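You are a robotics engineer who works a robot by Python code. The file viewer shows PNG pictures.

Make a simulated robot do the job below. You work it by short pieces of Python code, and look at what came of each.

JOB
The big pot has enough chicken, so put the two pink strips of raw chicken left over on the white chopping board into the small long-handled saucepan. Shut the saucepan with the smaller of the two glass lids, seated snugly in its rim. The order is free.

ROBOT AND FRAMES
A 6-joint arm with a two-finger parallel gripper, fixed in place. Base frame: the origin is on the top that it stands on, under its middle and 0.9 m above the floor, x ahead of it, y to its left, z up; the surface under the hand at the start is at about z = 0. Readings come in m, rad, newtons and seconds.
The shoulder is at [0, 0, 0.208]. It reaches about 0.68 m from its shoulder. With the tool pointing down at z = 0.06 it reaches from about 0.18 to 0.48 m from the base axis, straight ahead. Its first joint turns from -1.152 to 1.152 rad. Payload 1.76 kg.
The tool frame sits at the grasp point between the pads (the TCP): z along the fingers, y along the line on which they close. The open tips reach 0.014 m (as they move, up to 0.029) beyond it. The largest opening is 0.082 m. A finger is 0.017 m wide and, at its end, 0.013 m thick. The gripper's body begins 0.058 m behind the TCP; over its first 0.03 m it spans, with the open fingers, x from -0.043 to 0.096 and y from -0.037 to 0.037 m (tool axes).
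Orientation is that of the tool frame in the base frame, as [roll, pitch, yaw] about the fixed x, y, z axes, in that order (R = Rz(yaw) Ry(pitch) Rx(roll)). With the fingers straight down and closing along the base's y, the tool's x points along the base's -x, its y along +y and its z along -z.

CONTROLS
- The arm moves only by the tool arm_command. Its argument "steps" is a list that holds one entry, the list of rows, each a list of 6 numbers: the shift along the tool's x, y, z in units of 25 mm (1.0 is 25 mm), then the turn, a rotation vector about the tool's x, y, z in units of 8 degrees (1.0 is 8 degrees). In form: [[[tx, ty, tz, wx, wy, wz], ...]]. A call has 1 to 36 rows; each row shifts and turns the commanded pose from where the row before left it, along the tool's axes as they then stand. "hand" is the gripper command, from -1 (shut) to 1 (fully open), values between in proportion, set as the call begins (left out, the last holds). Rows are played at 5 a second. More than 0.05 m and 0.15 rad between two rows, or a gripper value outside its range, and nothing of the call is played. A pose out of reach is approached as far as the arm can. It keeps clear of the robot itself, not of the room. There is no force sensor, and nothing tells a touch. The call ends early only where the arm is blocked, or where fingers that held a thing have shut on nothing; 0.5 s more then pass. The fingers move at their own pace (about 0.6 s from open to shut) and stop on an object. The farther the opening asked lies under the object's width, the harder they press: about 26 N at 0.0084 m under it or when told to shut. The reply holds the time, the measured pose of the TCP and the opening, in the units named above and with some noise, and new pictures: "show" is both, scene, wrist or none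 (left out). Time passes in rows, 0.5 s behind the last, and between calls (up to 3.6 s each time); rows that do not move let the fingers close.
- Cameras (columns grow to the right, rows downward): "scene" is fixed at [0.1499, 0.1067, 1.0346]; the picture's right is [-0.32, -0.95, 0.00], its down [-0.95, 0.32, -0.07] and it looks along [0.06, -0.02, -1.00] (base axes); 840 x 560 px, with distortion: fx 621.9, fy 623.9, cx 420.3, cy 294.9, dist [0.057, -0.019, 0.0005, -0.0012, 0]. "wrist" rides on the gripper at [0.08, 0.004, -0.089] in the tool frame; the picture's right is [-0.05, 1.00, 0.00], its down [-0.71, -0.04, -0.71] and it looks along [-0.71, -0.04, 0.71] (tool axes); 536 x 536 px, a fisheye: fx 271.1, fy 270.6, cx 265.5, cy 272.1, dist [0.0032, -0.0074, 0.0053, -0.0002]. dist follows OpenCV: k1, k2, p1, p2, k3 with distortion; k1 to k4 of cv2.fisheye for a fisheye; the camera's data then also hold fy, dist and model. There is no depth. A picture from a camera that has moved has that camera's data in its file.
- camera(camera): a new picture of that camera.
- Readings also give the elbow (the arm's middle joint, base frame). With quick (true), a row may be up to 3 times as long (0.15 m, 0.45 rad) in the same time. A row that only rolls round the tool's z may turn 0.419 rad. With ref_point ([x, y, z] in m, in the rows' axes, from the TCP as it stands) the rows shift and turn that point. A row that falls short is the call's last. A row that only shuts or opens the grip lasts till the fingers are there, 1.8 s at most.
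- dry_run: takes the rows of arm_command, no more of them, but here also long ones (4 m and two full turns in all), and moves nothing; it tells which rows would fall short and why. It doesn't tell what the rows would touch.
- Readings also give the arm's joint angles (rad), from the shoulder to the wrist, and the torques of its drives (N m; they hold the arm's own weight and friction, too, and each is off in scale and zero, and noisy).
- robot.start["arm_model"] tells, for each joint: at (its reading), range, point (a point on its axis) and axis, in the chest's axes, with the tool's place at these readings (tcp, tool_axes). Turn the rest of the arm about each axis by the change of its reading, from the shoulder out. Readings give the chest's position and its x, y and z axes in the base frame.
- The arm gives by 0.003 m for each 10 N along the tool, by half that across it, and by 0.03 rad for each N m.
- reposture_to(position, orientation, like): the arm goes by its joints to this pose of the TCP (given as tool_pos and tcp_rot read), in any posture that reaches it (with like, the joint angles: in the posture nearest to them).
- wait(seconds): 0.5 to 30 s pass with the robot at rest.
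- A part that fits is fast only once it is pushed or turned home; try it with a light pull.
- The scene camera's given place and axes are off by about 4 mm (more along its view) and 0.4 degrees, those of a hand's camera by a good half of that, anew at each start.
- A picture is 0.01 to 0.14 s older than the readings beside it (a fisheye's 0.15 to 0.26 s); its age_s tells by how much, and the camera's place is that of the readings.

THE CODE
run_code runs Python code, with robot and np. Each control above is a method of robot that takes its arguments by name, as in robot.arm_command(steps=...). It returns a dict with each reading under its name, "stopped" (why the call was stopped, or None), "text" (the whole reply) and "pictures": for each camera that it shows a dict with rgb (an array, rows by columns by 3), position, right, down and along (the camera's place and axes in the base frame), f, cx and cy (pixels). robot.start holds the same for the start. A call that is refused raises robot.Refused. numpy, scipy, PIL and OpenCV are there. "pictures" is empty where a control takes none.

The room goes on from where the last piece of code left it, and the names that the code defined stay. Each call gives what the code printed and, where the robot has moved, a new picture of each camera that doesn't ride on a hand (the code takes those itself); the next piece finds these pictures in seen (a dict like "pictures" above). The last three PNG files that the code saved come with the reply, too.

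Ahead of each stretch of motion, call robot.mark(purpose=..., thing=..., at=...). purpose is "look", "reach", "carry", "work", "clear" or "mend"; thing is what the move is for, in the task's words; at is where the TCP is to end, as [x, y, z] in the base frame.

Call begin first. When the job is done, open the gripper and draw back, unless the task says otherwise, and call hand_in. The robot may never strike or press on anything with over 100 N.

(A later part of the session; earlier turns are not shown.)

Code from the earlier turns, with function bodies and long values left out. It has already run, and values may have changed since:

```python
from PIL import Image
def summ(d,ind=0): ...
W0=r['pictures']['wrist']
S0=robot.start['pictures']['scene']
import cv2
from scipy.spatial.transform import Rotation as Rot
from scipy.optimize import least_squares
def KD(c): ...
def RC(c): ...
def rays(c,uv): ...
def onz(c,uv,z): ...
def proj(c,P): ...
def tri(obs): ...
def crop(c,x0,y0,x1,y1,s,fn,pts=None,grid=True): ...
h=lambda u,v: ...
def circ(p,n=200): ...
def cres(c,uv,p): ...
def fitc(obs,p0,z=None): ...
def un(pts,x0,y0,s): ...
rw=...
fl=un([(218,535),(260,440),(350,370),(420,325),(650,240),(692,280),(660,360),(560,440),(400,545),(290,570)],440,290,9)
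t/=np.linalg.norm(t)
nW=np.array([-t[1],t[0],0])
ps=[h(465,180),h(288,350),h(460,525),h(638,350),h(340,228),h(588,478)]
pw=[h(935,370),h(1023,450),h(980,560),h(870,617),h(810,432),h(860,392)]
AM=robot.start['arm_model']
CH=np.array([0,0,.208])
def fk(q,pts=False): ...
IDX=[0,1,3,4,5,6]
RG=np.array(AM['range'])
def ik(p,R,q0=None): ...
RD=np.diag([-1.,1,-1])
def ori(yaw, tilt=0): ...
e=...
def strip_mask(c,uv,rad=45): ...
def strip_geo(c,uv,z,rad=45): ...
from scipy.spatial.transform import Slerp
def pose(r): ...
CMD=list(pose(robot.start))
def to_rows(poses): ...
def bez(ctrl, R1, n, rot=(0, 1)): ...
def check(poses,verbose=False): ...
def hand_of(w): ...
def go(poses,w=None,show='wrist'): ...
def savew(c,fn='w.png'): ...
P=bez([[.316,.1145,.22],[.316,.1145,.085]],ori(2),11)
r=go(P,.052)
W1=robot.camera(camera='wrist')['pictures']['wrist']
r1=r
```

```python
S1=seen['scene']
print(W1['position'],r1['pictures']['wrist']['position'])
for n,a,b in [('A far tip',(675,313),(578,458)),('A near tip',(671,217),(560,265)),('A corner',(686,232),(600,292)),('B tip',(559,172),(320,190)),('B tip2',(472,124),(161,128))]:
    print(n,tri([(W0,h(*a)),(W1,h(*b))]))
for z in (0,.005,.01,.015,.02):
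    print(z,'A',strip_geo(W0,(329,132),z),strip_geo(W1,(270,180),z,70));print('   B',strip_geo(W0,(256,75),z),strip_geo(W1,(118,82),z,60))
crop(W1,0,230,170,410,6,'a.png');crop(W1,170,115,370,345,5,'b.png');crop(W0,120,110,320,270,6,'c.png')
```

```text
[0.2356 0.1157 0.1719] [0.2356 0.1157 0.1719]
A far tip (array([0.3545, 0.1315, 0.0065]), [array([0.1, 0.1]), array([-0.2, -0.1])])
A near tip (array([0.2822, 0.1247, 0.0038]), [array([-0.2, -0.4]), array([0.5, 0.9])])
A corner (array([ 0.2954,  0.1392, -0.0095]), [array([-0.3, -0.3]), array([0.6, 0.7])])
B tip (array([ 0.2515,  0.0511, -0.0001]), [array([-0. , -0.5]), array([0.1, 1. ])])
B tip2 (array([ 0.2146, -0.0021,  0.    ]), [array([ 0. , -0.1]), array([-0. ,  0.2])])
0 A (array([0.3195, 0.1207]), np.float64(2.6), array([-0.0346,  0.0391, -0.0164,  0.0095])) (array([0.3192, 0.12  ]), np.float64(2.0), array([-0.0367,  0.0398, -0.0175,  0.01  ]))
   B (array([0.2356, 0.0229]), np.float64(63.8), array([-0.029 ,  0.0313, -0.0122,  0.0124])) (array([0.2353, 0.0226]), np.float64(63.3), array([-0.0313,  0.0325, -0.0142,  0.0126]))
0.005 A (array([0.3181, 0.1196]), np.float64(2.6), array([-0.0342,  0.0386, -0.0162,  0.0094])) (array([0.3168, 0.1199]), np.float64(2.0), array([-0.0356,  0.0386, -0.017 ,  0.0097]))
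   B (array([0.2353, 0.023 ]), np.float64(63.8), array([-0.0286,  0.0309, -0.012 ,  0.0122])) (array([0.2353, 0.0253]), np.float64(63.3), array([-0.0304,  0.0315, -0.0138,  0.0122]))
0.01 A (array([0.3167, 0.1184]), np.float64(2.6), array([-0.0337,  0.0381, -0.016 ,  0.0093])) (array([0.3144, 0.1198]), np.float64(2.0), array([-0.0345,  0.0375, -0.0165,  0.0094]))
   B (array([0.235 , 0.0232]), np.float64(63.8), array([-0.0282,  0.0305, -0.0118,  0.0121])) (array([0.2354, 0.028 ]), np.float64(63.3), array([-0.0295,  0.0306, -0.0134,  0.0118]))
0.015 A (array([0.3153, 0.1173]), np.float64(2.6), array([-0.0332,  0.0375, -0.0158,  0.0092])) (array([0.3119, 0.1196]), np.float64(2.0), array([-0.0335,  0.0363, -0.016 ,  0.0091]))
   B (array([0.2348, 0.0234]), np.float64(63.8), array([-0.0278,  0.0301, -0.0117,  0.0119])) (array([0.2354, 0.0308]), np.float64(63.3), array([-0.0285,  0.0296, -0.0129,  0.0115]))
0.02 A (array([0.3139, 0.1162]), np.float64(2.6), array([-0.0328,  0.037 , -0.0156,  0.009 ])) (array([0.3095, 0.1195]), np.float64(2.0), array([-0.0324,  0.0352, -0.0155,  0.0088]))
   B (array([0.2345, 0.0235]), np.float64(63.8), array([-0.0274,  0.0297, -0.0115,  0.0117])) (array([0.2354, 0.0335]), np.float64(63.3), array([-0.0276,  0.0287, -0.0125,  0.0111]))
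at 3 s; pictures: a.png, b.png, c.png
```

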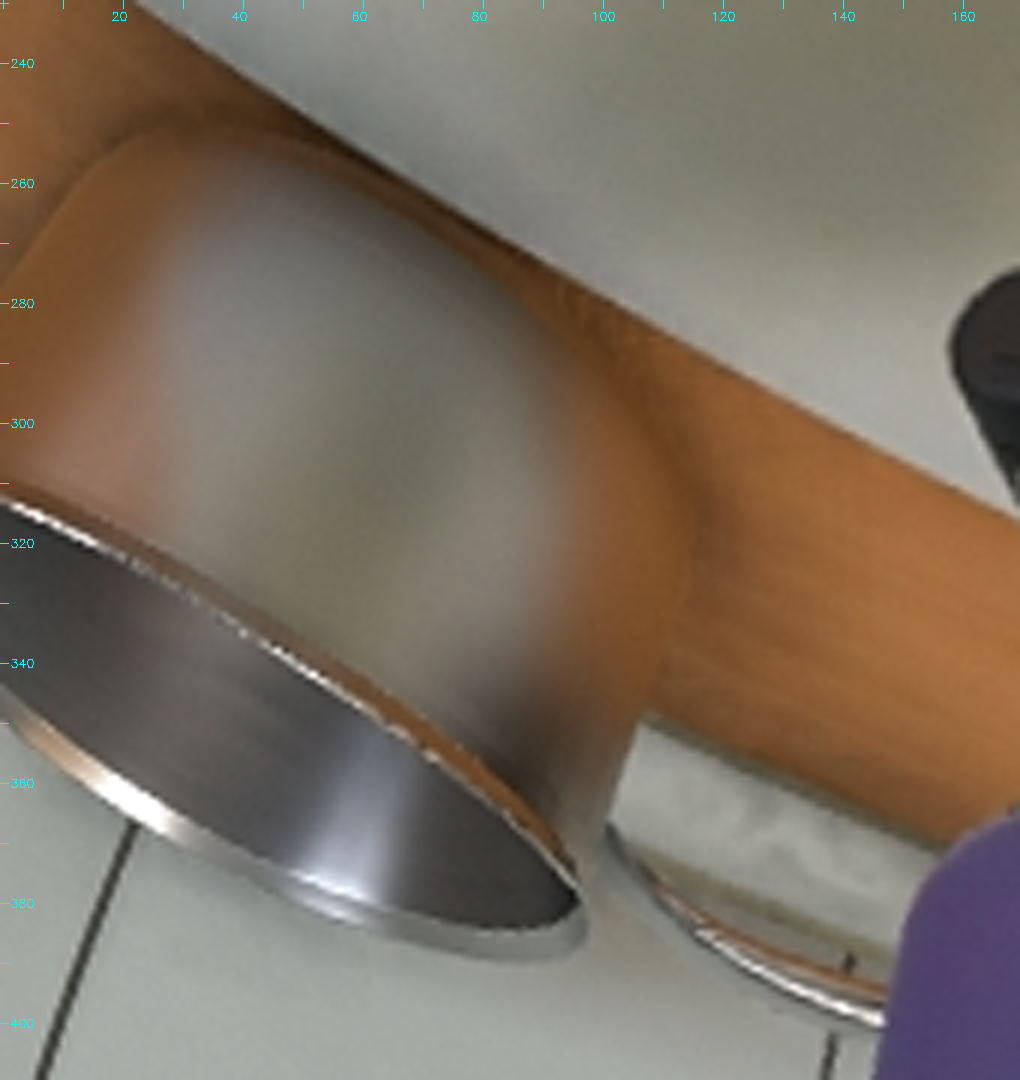

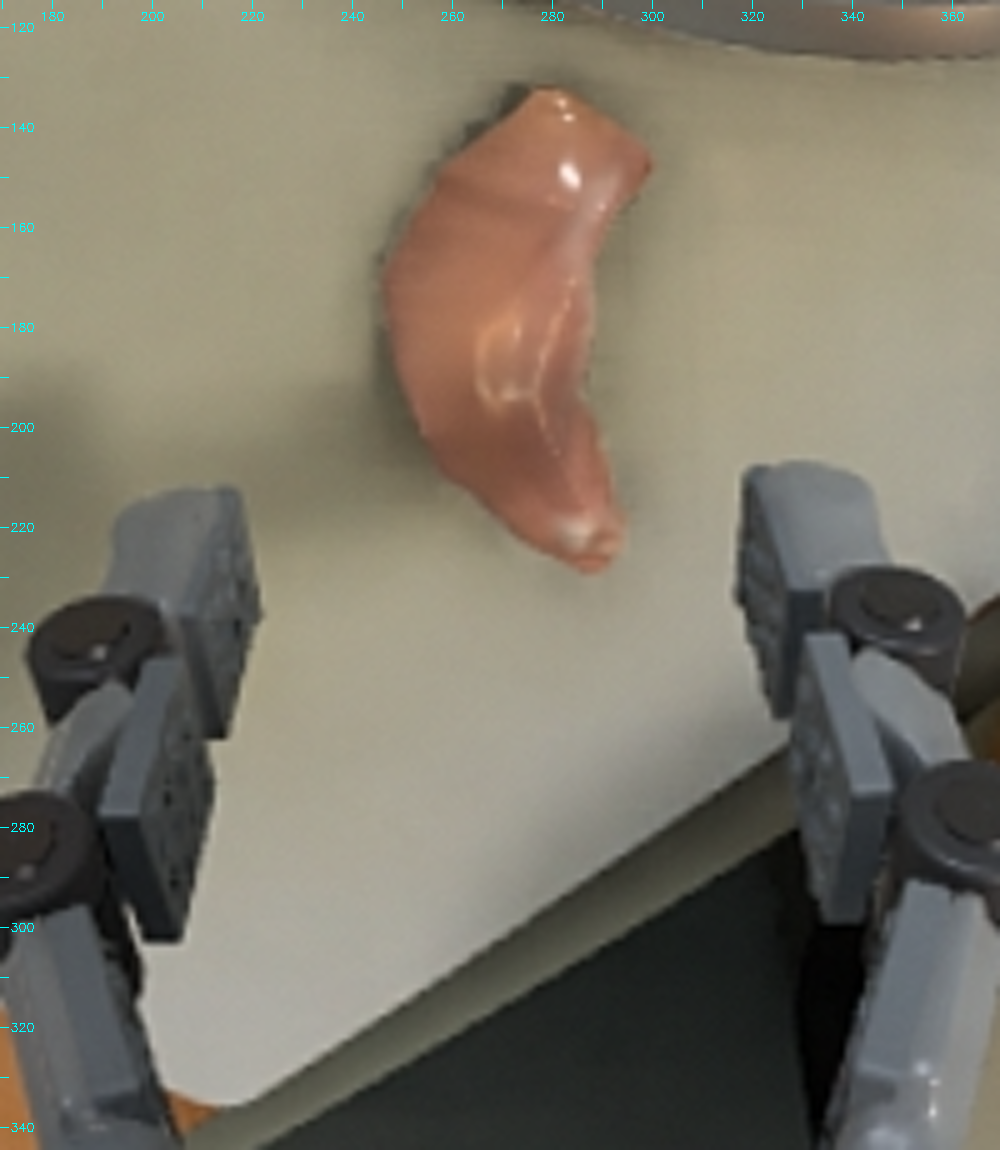

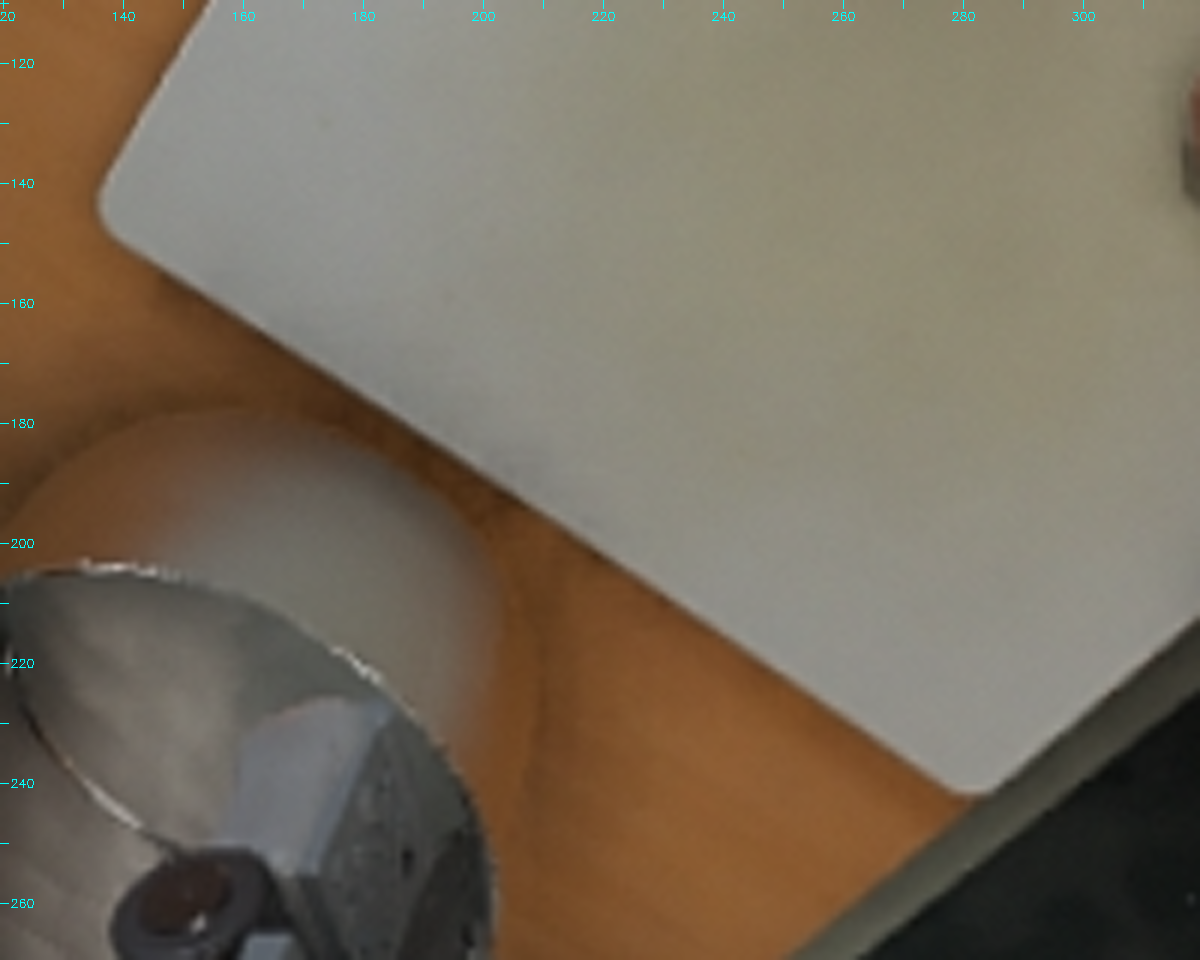

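```python
e0=un([(120,243),(330,381),(600,556),(800,690),(940,783)],120,110,6);e1=un([(135,0),(400,170),(600,290),(800,405),(1015,517)],0,230,6)
for z in (-.01,-.005,0,.005,.01): print(z,onz(W0,e0,z)@nW,onz(W1,e1,z)@nW)
print(tri([(W0,un([(972,795)],120,110,6)[0]),(W1,un([(228,1106)],170,115,5)[0])]))
rw1=un([(0,492),(150,570),(320,672),(450,760),(560,860),(589,915),(570,950),(510,963),(420,948),(300,905),(140,826),(0,722)],0,230,6)
print(fitc([(W0,rw),(W1,rw1)],[.45,-.12,.09,.085]))
def tips(r,w,zt):
    p,R=pose(r);return np.array([p+R@[x,y,z] for x in(-.0085,.0085) for y in (-w/2,w/2) for z in zt])
crop(W0,140,200,410,300,6,'a.png',proj(W0,tips(robot.start,.082,[.014])))
crop(W1,140,190,410,290,6,'b.png',proj(W1,tips(r1,.0515,[.02,.025,.029])))
```

```text
-0.01 [0.3473 0.348  0.3468 0.3459 0.3444] [0.3514 0.3503 0.3501 0.3509 0.3509]
-0.005 [0.3445 0.3452 0.344  0.3431 0.3417] [0.3442 0.343  0.3429 0.3437 0.3437]
0 [0.3417 0.3424 0.3412 0.3403 0.3389] [0.3369 0.3358 0.3357 0.3364 0.3364]
0.005 [0.3389 0.3395 0.3384 0.3375 0.3361] [0.3296 0.3286 0.3284 0.3292 0.3292]
0.01 [0.336  0.3367 0.3355 0.3347 0.3333] [0.3224 0.3213 0.3212 0.3219 0.3219]
(array([ 0.5211,  0.0482, -0.0045]), [array([0.2, 0.1]), array([-0.3, -0.2])])
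(array([ 0.4601, -0.1625,  0.0803,  0.0906]), np.float64(0.7480007406833858))
at 3 s; pictures: a.png, b.png
```

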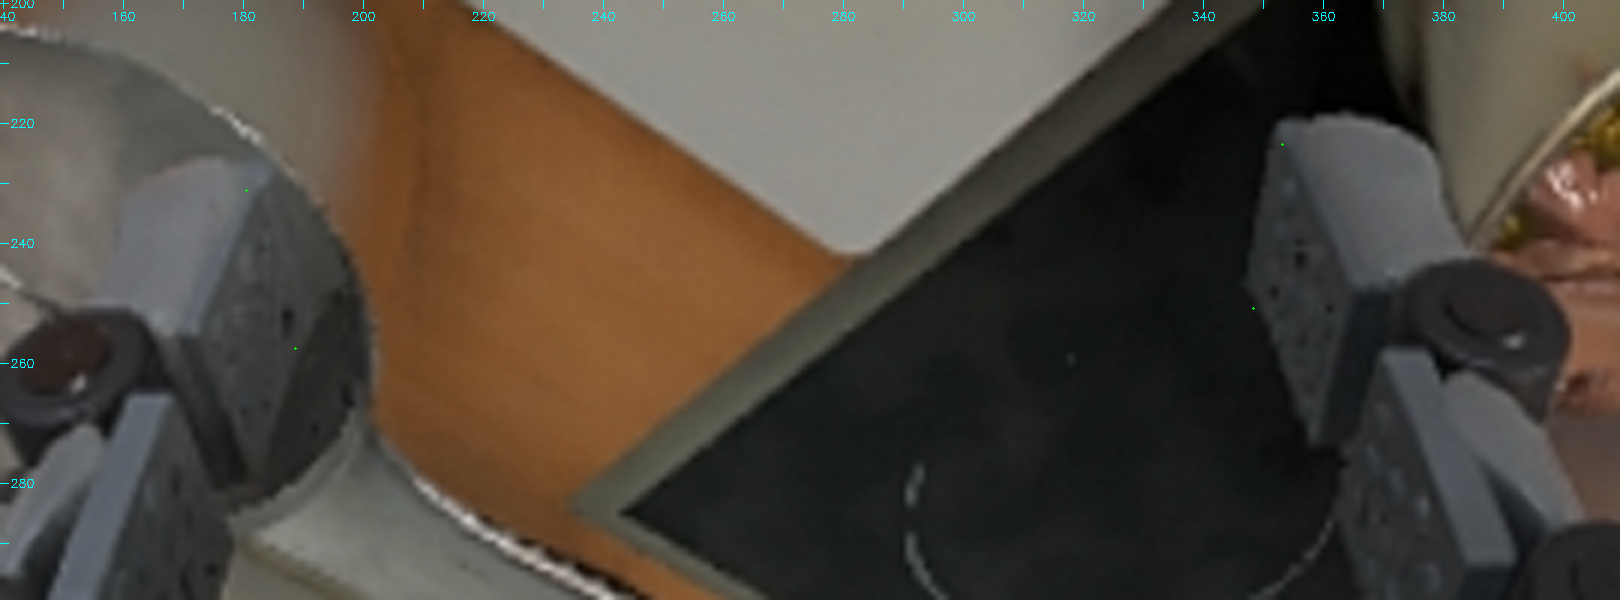

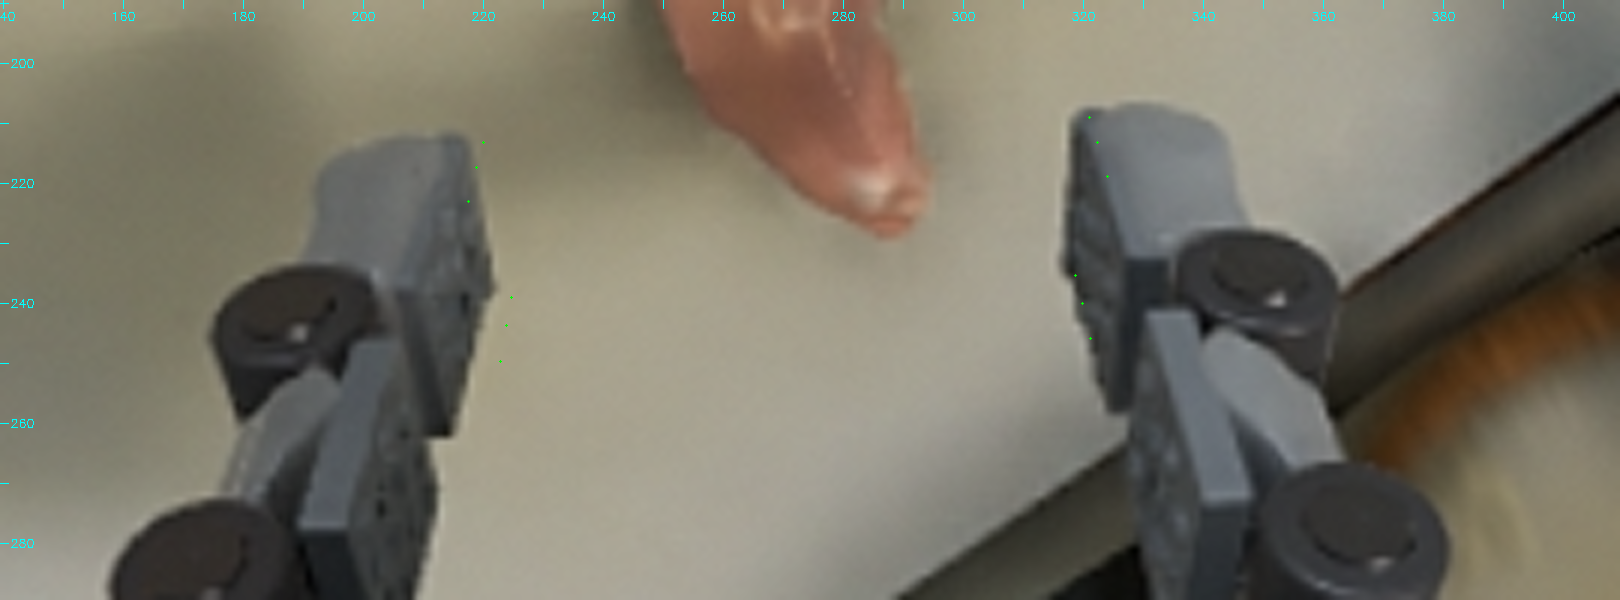

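```python
def sync(r): CMD[:]=pose(r)
def hold(n=1): return [tuple(CMD)]*n
sync(r1)
r=go(bez([[.3175,.117,.0315]],ori(2),5));W2=r['pictures']['wrist'];r2=r
W2=robot.camera(camera='wrist')['pictures']['wrist'];savew(W2,'a.png')
```

```text
t: 4.0
tool_pos: [0.3167, 0.1155, 0.034]
tcp_rot: [-3.141, 0.004, -3.108]
grip_width: 0.0529
joint angles: [-0.347, 0.564, 0.0, 1.801, 0.002, 0.777, 0.309]
joint torques: [0.58, -4.05, 0.07, -1.62, 0.29, -0.28, 0.05]
elbow: [0.1342, 0.0485, 0.39]
joints allow a turn about the tool's z of: [2.618, -3.316]
chest position: [0.0004, -0.001, 0.207]
chest axes: [[1.0, 0.0, 0.0001], [0.0, 1.0, 0.0], [-0.0001, 0.0, 1.0]]
stopped None err [-0.0008 -0.0015  0.0025] [-0.0261 -0.2302 -0.0754]
at 4 s; pictures: scene, a.png
```

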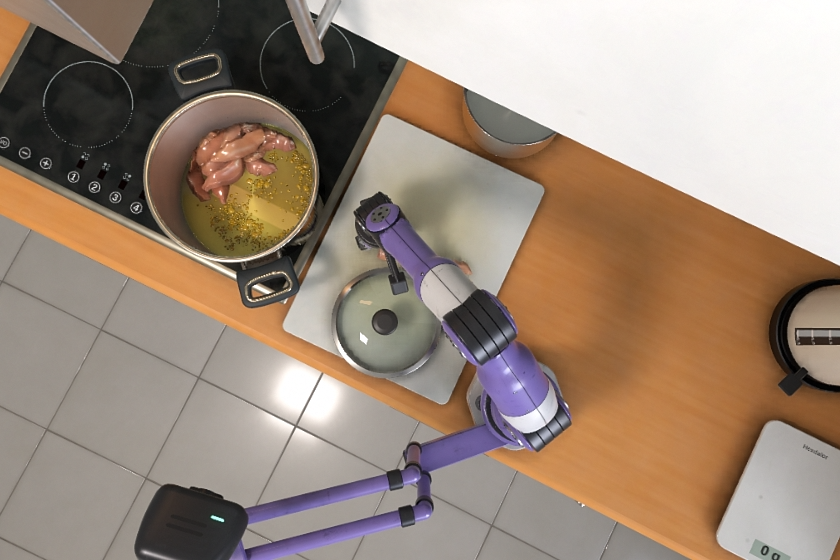

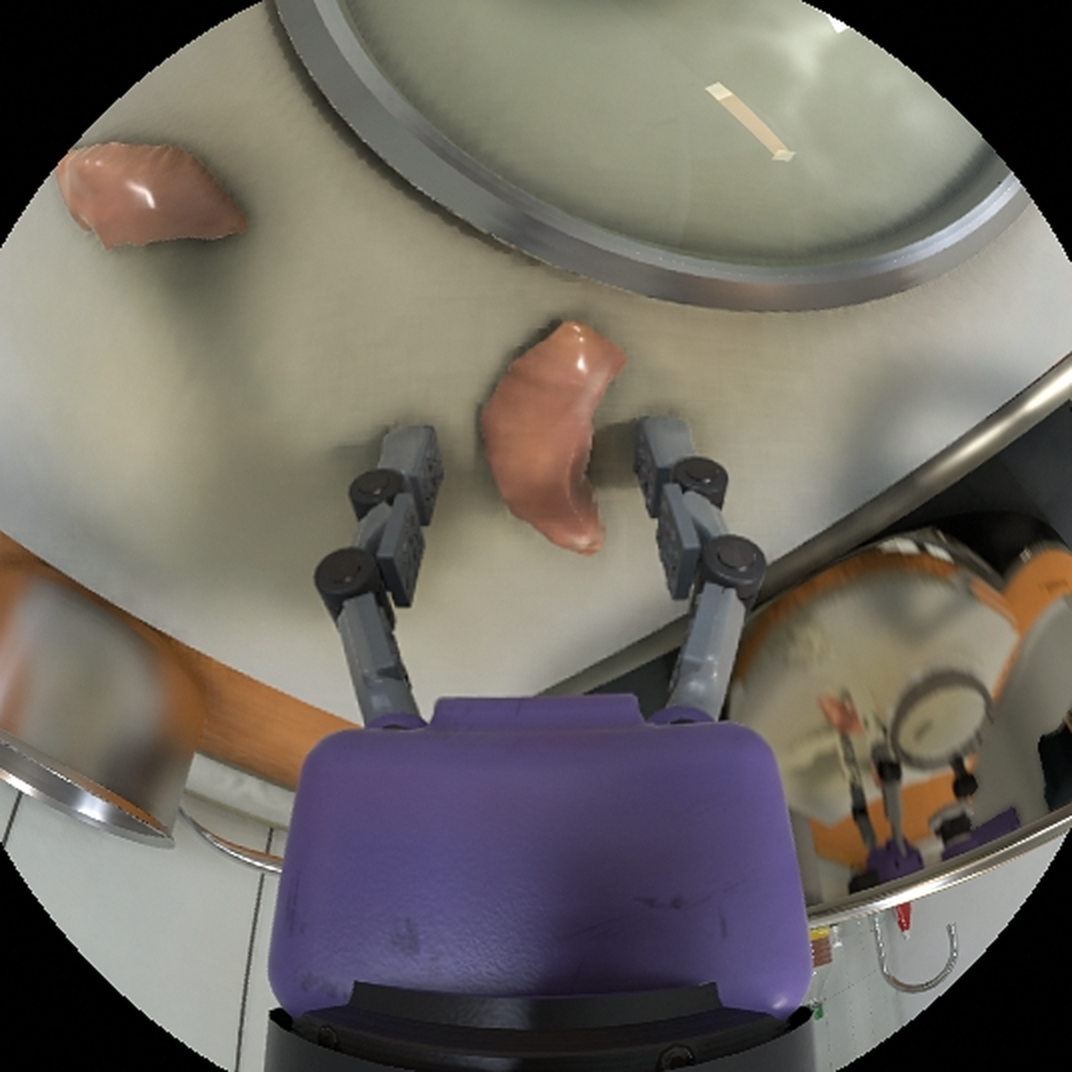

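```python
W2b=robot.camera(camera='wrist')['pictures']['wrist'];print(W2['position'],W2b['position'],W2b['age_s'])
r3=go(bez([[.3175,.117,.0385]],ori(2),1)+hold(3),.019)
savew(r3['pictures']['wrist'])
```

```text
[0.2365 0.1153 0.1229] [0.2365 0.1153 0.1229] 0.221
t: 4.9
tool_pos: [0.3182, 0.1149, 0.037]
tcp_rot: [-3.14, -0.001, -3.105]
grip_width: 0.0207
joint angles: [-0.347, 0.557, 0.0, 1.794, 0.002, 0.791, 0.309]
joint torques: [0.07, -2.56, 0.01, -1.05, 0.18, -0.39, -0.01]
elbow: [0.1336, 0.0517, 0.3924]
joints allow a turn about the tool's z of: [2.618, -3.316]
chest position: [0.0004, -0.001, 0.207]
chest axes: [[1.0, 0.0, 0.0001], [0.0, 1.0, 0.0], [-0.0001, 0.0, 1.0]]
stopped None err [ 0.0007 -0.0021  0.0055] [-0.0932  0.054   0.0967]
at 5 s; pictures: scene, w.png
```

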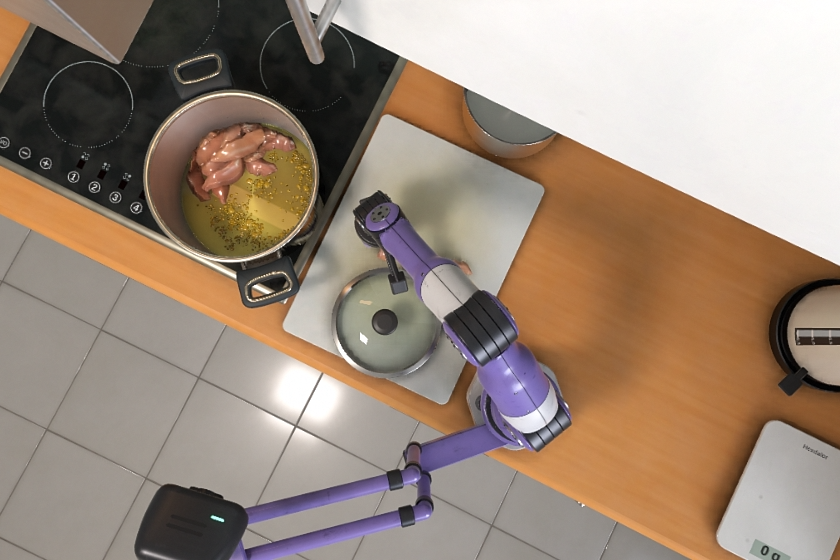

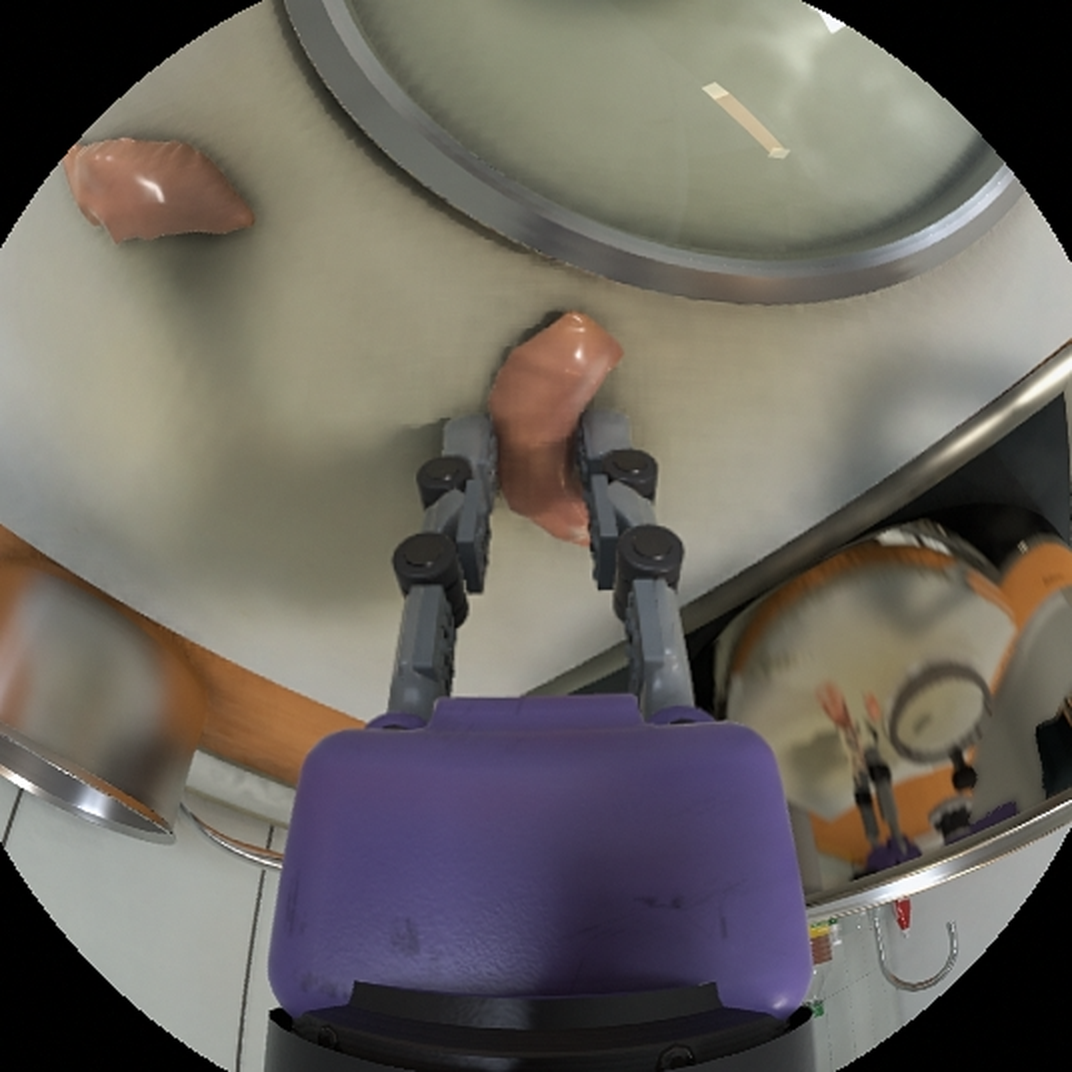

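```python
def stay(P,n=1): return P+[P[-1]]*n
P=stay(bez([[.3175,.117,.17],[.35,.03,.20],[.459,-.143,.165]],ori(-10,15),14));check(P,True)
```

```text
max step 0.04309125765129032 0.04611409466341463
[0.3175 0.117  0.0364] [-0.3535  0.5633  0.      1.7922  0.001   0.7847  0.3191] 0.0 [0.3172 0.117  0.2308]
[0.3177 0.1164 0.0507] [-0.3536  0.5217  0.      1.7907  0.0045  0.8225  0.3212] 0.0 [0.3163 0.1165 0.2451]
[0.3188 0.1138 0.0736] [-0.3492  0.4586  0.      1.7826  0.0121  0.8835  0.3195] 0.0 [0.3152 0.114  0.268 ]
[0.3219 0.1061 0.1031] [-0.331   0.3849  0.      1.7606  0.026   0.9623  0.3036] 0.0 [0.3148 0.1067 0.2974]
[0.3296 0.0889 0.1344] [-0.2835  0.3205  0.      1.7182  0.046   1.0443  0.2578] 0.0 [0.3175 0.09   0.3284]
[0.3435 0.0597 0.1592] [-0.1974  0.2912  0.      1.6567  0.063   1.1024  0.1803] 0.0 [0.3252 0.0617 0.3528]
[0.362  0.0234 0.173 ] [-0.0882  0.3064  0.      1.5824  0.063   1.1239  0.0988] 0.0 [0.3368 0.0265 0.3657]
[ 0.3824 -0.0142  0.178 ] [0.0215 0.3578 0.     1.4942 0.044  1.1233 0.0353] 0.0 [ 0.3504 -0.0099  0.3697]
[ 0.4026 -0.0498  0.1778] [ 0.1184  0.4339  0.      1.3889  0.0139  1.1196 -0.0076] 0.0 [ 0.3646 -0.0442  0.3684]
[ 0.4212 -0.0814  0.1751] [ 0.197   0.5238  0.      1.2679 -0.0194  1.125  -0.0339] 0.0 [ 0.3784 -0.0746  0.3646]
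[ 0.437  -0.1075  0.1714] [ 0.2565  0.6169  0.      1.1385 -0.052   1.1435 -0.0471] 0.0 [ 0.3908 -0.0998  0.3601]
[ 0.4489 -0.1269  0.1681] [ 0.2978  0.7011  0.      1.0157 -0.0816  1.1712 -0.0501] 0.0 [ 0.4008 -0.1186  0.3563]
[ 0.4564 -0.1389  0.1658] [ 0.3222  0.7623  0.      0.9228 -0.1045  1.1974 -0.0469] 0.0 [ 0.4073 -0.1304  0.3537]
[ 0.459 -0.143  0.165] [ 0.3304  0.7852  0.      0.8872 -0.1137  1.2084 -0.0444] 0.0 [ 0.4095 -0.1343  0.3528]
[ 0.459 -0.143  0.165] [ 0.3304  0.7852  0.      0.8872 -0.1137  1.2084 -0.0444] 0.0 [ 0.4095 -0.1343  0.3528]
every row is in reach
at 5 s; pictures: scene
```

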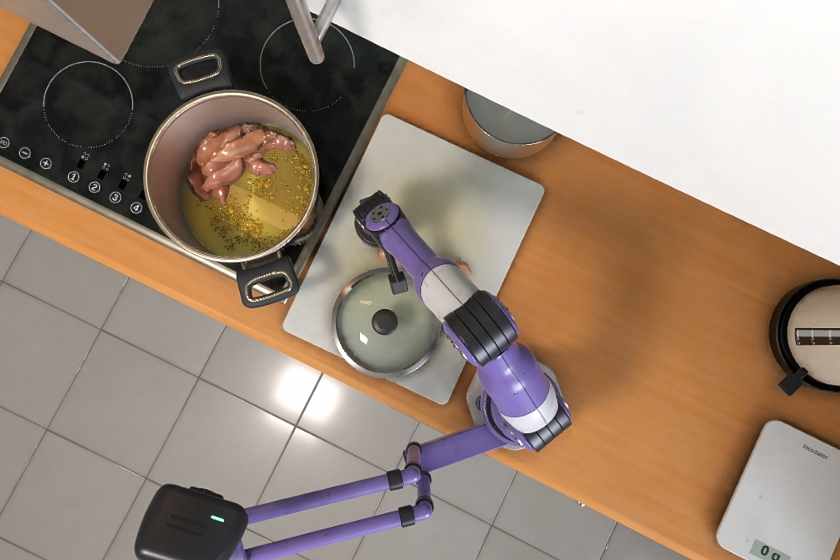

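```python
robot.mark(purpose='carry',thing='first pink strip of raw chicken',at=[.47,-.143,.05])
r4=go(bez([[.3175,.117,.06],[.319,.113,.08]],ori(2),4))
W4=r4['pictures']['wrist'];savew(W4)
```

```text
t: 6.0
tool_pos: [0.32, 0.1104, 0.0807]
tcp_rot: [-3.137, 0.001, -3.105]
grip_width: 0.0196
joint angles: [-0.335, 0.452, 0.0, 1.756, 0.005, 0.934, 0.297]
joint torques: [0.05, -7.81, -0.04, -3.68, 0.08, 0.09, -0.02]
elbow: [0.1159, 0.0409, 0.4036]
joints allow a turn about the tool's z of: [2.618, -3.316]
chest position: [0.0004, -0.001, 0.207]
chest axes: [[1.0, 0.0, 0.0], [0.0, 1.0, 0.0], [0.0, 0.0, 1.0]]
stopped None err [ 0.001  -0.0026  0.0007] [-0.2609 -0.0667  0.0965]
at 6 s; pictures: scene, w.png
```

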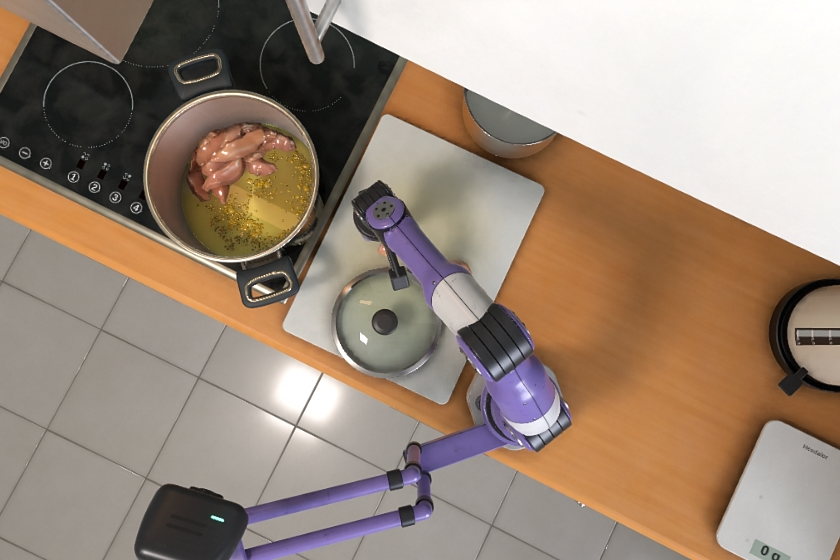

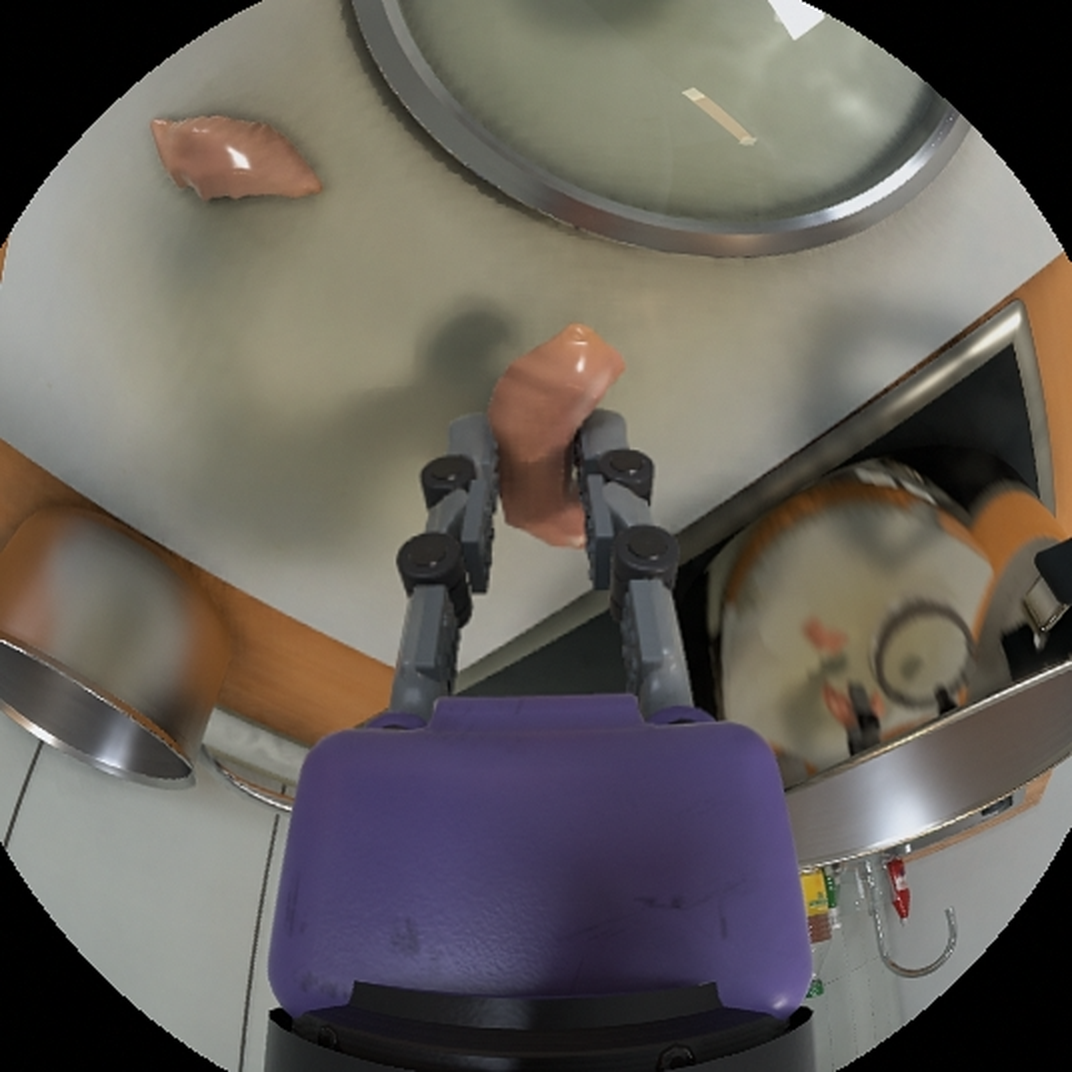

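```python
CMD[:]=[np.array([.3195,.1104,.0807]),ori(2.1)]
r5=go(stay(bez([[.325,.10,.17],[.38,0.0,.19],[.459,-.143,.16]],ori(-10,15),12)))
W5=r5['pictures']['wrist'];savew(W5)
```

```text
t: 8.7
tool_pos: [0.4567, -0.14, 0.1597]
tcp_rot: [-3.137, 0.256, 2.973]
grip_width: 0.0196
joint angles: [0.321, 0.771, 0.0, 0.932, -0.089, 1.182, -0.066]
joint torques: [0.31, -10.83, -0.06, -4.21, 0.11, -0.46, -0.05]
elbow: [0.1682, -0.0543, 0.3525]
joints allow a turn about the tool's z of: [2.967, -2.967]
chest position: [0.0004, -0.001, 0.207]
chest axes: [[1.0, 0.0, 0.0], [0.0, 1.0, 0.0], [0.0, 0.0, 1.0]]
stopped None err [-0.0023  0.003  -0.0003] [-0.1939  0.3708  0.273 ]
at 9 s; pictures: scene, w.png
```

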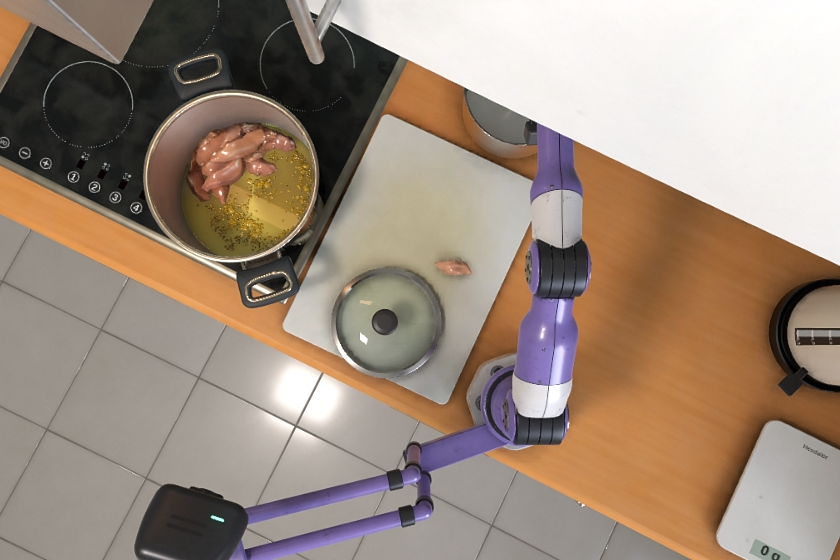

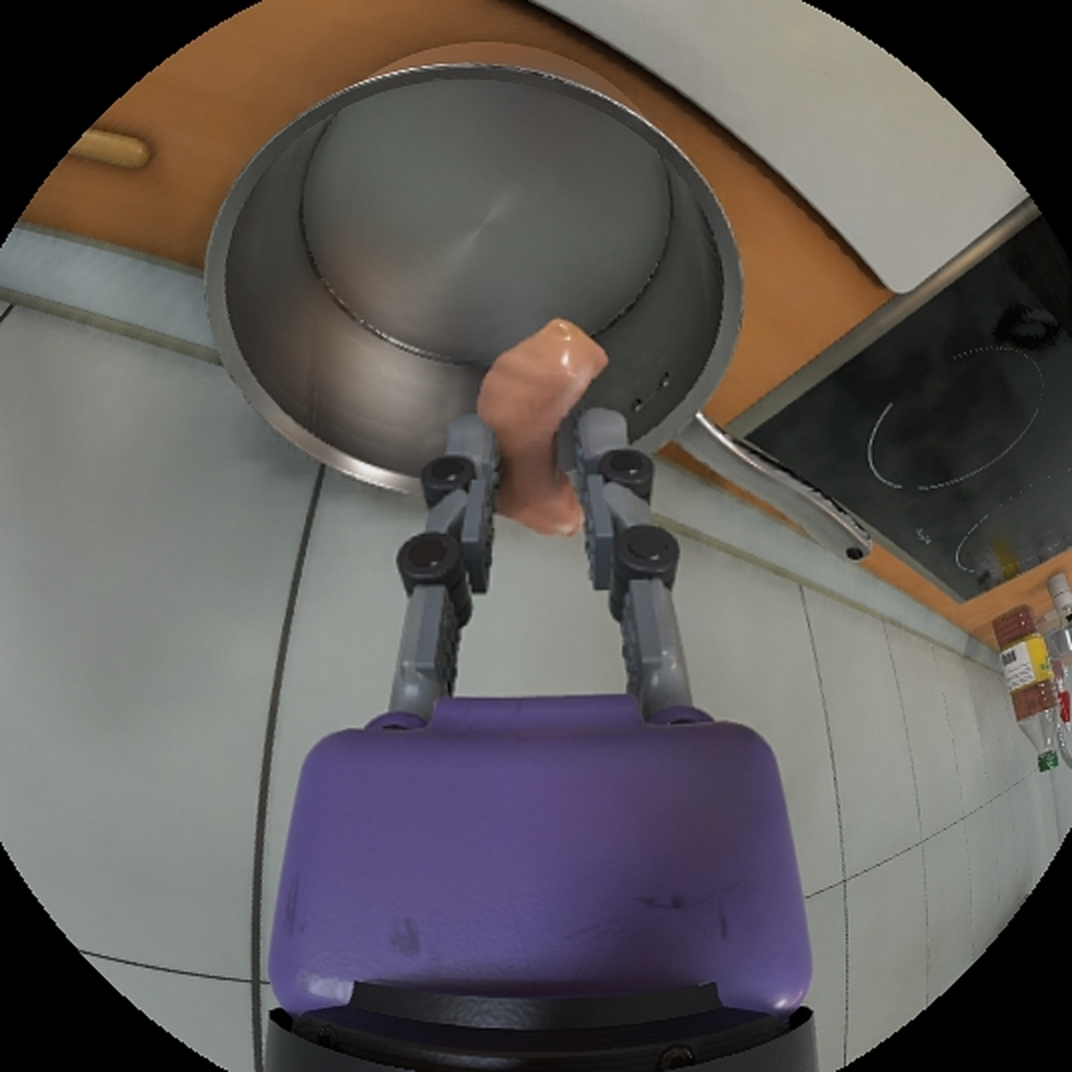

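```python
S5=seen['scene']
W5b=robot.camera(camera='wrist')['pictures']['wrist'];print(W5['position'],W5b['position'])
H=lambda L:np.array([h(*p) for p in L])
def refine(c,p,span=4,n=180,mask=None,thr=6):
    im=cv2.GaussianBlur(c['rgb'].astype(np.float32),(0,0),.7);q=proj(c,circ(p,n));t=np.roll(q,-1,0)-np.roll(q,1,0);t/=np.linalg.norm(t,axis=1)[:,None];N=np.c_[t[:,1],-t[:,0]]
    s=np.arange(-span,span+.01,.25);out=[]
    for a,b in zip(q,N):
        if not(5<a[0]<im.shape[1]-5 and 5<a[1]<im.shape[0]-5):continue
        if c['model']=='fisheye' and np.hypot(a[0]-c['cx'],a[1]-c['cy'])>292: continue
        if mask is not None and mask(a):continue
        X=(a+s[:,None]*b).astype(np.float32);v=cv2.remap(im,X[:,:1],X[:,1:],cv2.INTER_CUBIC)[:,0];g=np.linalg.norm(v[4:]-v[:-4],axis=1);i=g.argmax()
        if g[i]>thr and 0<i<len(g)-1: out.append(X[i+2])
    return np.array(out,float)
ro5=H([(470,63),(370,77),(290,122),(232,188),(205,275),(218,358),(262,420),(330,468),(400,493),(670,441),(715,390),(743,300),(728,215),(680,148),(620,103),(550,74)])
ri5=H([(470,79),(370,95),(290,140),(243,205),(224,280),(238,350),(282,410),(345,452),(410,476),(660,424),(700,372),(723,295),(711,225),(670,163),(610,116),(550,91)])
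fl5=H([(330,122),(305,180),(303,230),(325,285),(370,328),(430,357),(470,365),(610,325),(650,280),(671,220),(664,165)])
print(fitc([(W0,rw),(W5,ro5)],[.45,-.12,.09,.085]))
print(fitc([(W0,rw),(W5,ro5),(W1,rw1)],[.45,-.12,.09,.085]))
for z in(.075,.08,.085,.09,.095):print(fitc([(W5,ro5)],[.46,-.16,.09,.09],z),fitc([(W5,ri5)],[.46,-.16,.09,.085],z))
for z in(-.005,0,.005,.01):print('floor',fitc([(W5,fl5)],[.46,-.16,.09,.08],z))
p,_=fitc([(W5,ro5)],[.46,-.16,.09,.09],.085)
crop(W5b,90,10,390,260,4,'a.png',proj(W5b,circ(p,90)))
```

```text
[ 0.36   -0.1192  0.2256] [ 0.36   -0.1192  0.2256]
(array([ 0.4699, -0.1653,  0.0761,  0.0952]), np.float64(1.5787224393196662))
(array([ 0.4672, -0.1645,  0.0789,  0.093 ]), np.float64(1.7277178488454588))
(array([ 0.4721, -0.1658,  0.075 ,  0.0967]), np.float64(0.606754327936513)) (array([ 0.4671, -0.1641,  0.075 ,  0.0872]), np.float64(0.4707157009305156))
(array([ 0.4684, -0.1643,  0.08  ,  0.0935]), np.float64(0.60675430650289)) (array([ 0.4635, -0.1626,  0.08  ,  0.0843]), np.float64(0.47071572510513104))
(array([ 0.4646, -0.1627,  0.085 ,  0.0903]), np.float64(0.6067542847991922)) (array([ 0.46  , -0.1611,  0.085 ,  0.0814]), np.float64(0.47071575083308087))
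(array([ 0.4609, -0.1612,  0.09  ,  0.0871]), np.float64(0.6067542592467341)) (array([ 0.4564, -0.1596,  0.09  ,  0.0785]), np.float64(0.4707157785544607))
(array([ 0.4572, -0.1596,  0.095 ,  0.0839]), np.float64(0.6067542329895469)) (array([ 0.4529, -0.1581,  0.095 ,  0.0756]), np.float64(0.4707158083570367))
floor (array([ 0.4666, -0.1629, -0.005 ,  0.0844]), np.float64(0.38911867383595106))
floor (array([ 0.4643, -0.1619,  0.    ,  0.0826]), np.float64(0.38911868159648183))
floor (array([ 0.462 , -0.161 ,  0.005 ,  0.0808]), np.float64(0.38911868983060016))
floor (array([ 0.4597, -0.16  ,  0.01  ,  0.079 ]), np.float64(0.3891186987853217))
at 9 s; pictures: a.png
```

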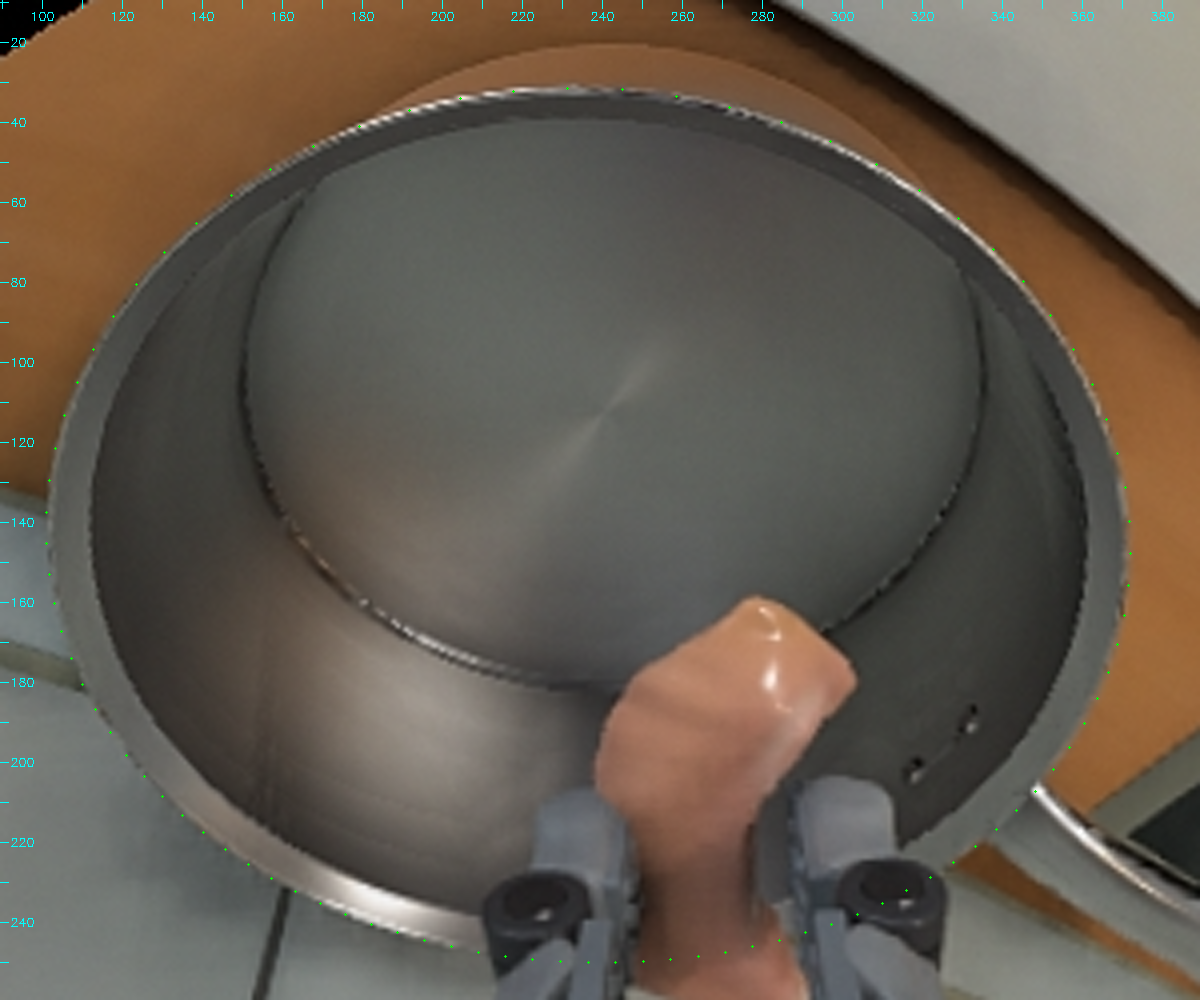

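```python
P=bez([[.467,-.145,.12],[.467,-.145,.051]],ori(-10,8),7,rot=(0,.9));check(P,True)
r6=go(P);W6=r6['pictures']['wrist'];savew(W6,'a.png')
if r6['stopped'] is None:
    robot.mark(purpose='clear',thing='first pink strip of raw chicken',at=[.467,-.145,.051])
    r7=go(hold(2),.042);W7=r7['pictures']['wrist'];savew(W7)
print(strip_geo(S5,(453,268),.015,25))
```

```text
max step 0.02436082706863098 0.03701708871435163
[ 0.46   -0.1433  0.1547] [ 0.3287  0.798   0.      0.9055 -0.1035  1.1814 -0.0536] 0.0 [ 0.4112 -0.1347  0.3427]
[ 0.4623 -0.1438  0.1397] [ 0.326   0.8381  0.      0.8926 -0.093   1.17   -0.0616] 0.0 [ 0.4165 -0.1358  0.3284]
[ 0.4646 -0.1444  0.1179] [ 0.322   0.9054  0.      0.8553 -0.0793  1.171  -0.0714] 0.0 [ 0.4245 -0.1374  0.308 ]
[ 0.4661 -0.1448  0.0935] [ 0.3179  0.9858  0.      0.802  -0.0652  1.1809 -0.081 ] 0.0 [ 0.433 -0.139  0.285]
[ 0.4668 -0.145   0.0716] [ 0.3149  1.0532  0.      0.7628 -0.0539  1.1794 -0.0892] 0.0 [ 0.4388 -0.1401  0.2639]
[ 0.467  -0.145   0.0564] [ 0.3138  1.086   0.      0.762  -0.0479  1.155  -0.0942] 0.0 [ 0.4404 -0.1404  0.2489]
[ 0.467 -0.145  0.051] [ 0.3136  1.0943  0.      0.7686 -0.0463  1.1402 -0.0958] 0.0 [ 0.4404 -0.1404  0.2435]
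every row is in reach
t: 10.4
tool_pos: [0.4666, -0.145, 0.0518]
tcp_rot: [-3.138, 0.138, 2.966]
grip_width: 0.0196
joint angles: [0.312, 1.087, 0.0, 0.778, -0.037, 1.14, -0.101]
joint torques: [0.29, -10.74, 0.0, -4.51, 0.05, -0.27, -0.04]
elbow: [0.206, -0.0653, 0.2921]
joints allow a turn about the tool's z of: [2.967, -2.793]
chest position: [0.0004, -0.001, 0.207]
chest axes: [[1.0, 0.0, 0.0], [0.0, 1.0, 0.0], [0.0, 0.0, 1.0]]
stopped None err [-0.0004  0.      0.0008] [-0.1845  0.1273 -0.0892]
t: 11.6
tool_pos: [0.4667, -0.1451, 0.0518]
tcp_rot: [-3.138, 0.138, 2.966]
grip_width: 0.0423
joint angles: [0.312, 1.087, 0.0, 0.778, -0.037, 1.138, -0.101]
joint torques: [0.22, -11.03, -0.04, -4.19, -0.02, -0.21, 0.01]
elbow: [0.206, -0.0653, 0.2921]
joints allow a turn about the tool's z of: [2.967, -2.793]
chest position: [0.0004, -0.001, 0.207]
chest axes: [[1.0, 0.0, 0.0], [0.0, 1.0, 0.0], [0.0, 0.0, 1.0]]
stopped None err [-0.0003 -0.0001  0.0008] [-0.1845  0.1273 -0.0892]
(array([0.2391, 0.0195]), np.float64(63.9), array([-0.0286,  0.0307, -0.0122,  0.012 ]))
at 12 s; pictures: scene, a.png, w.png
```

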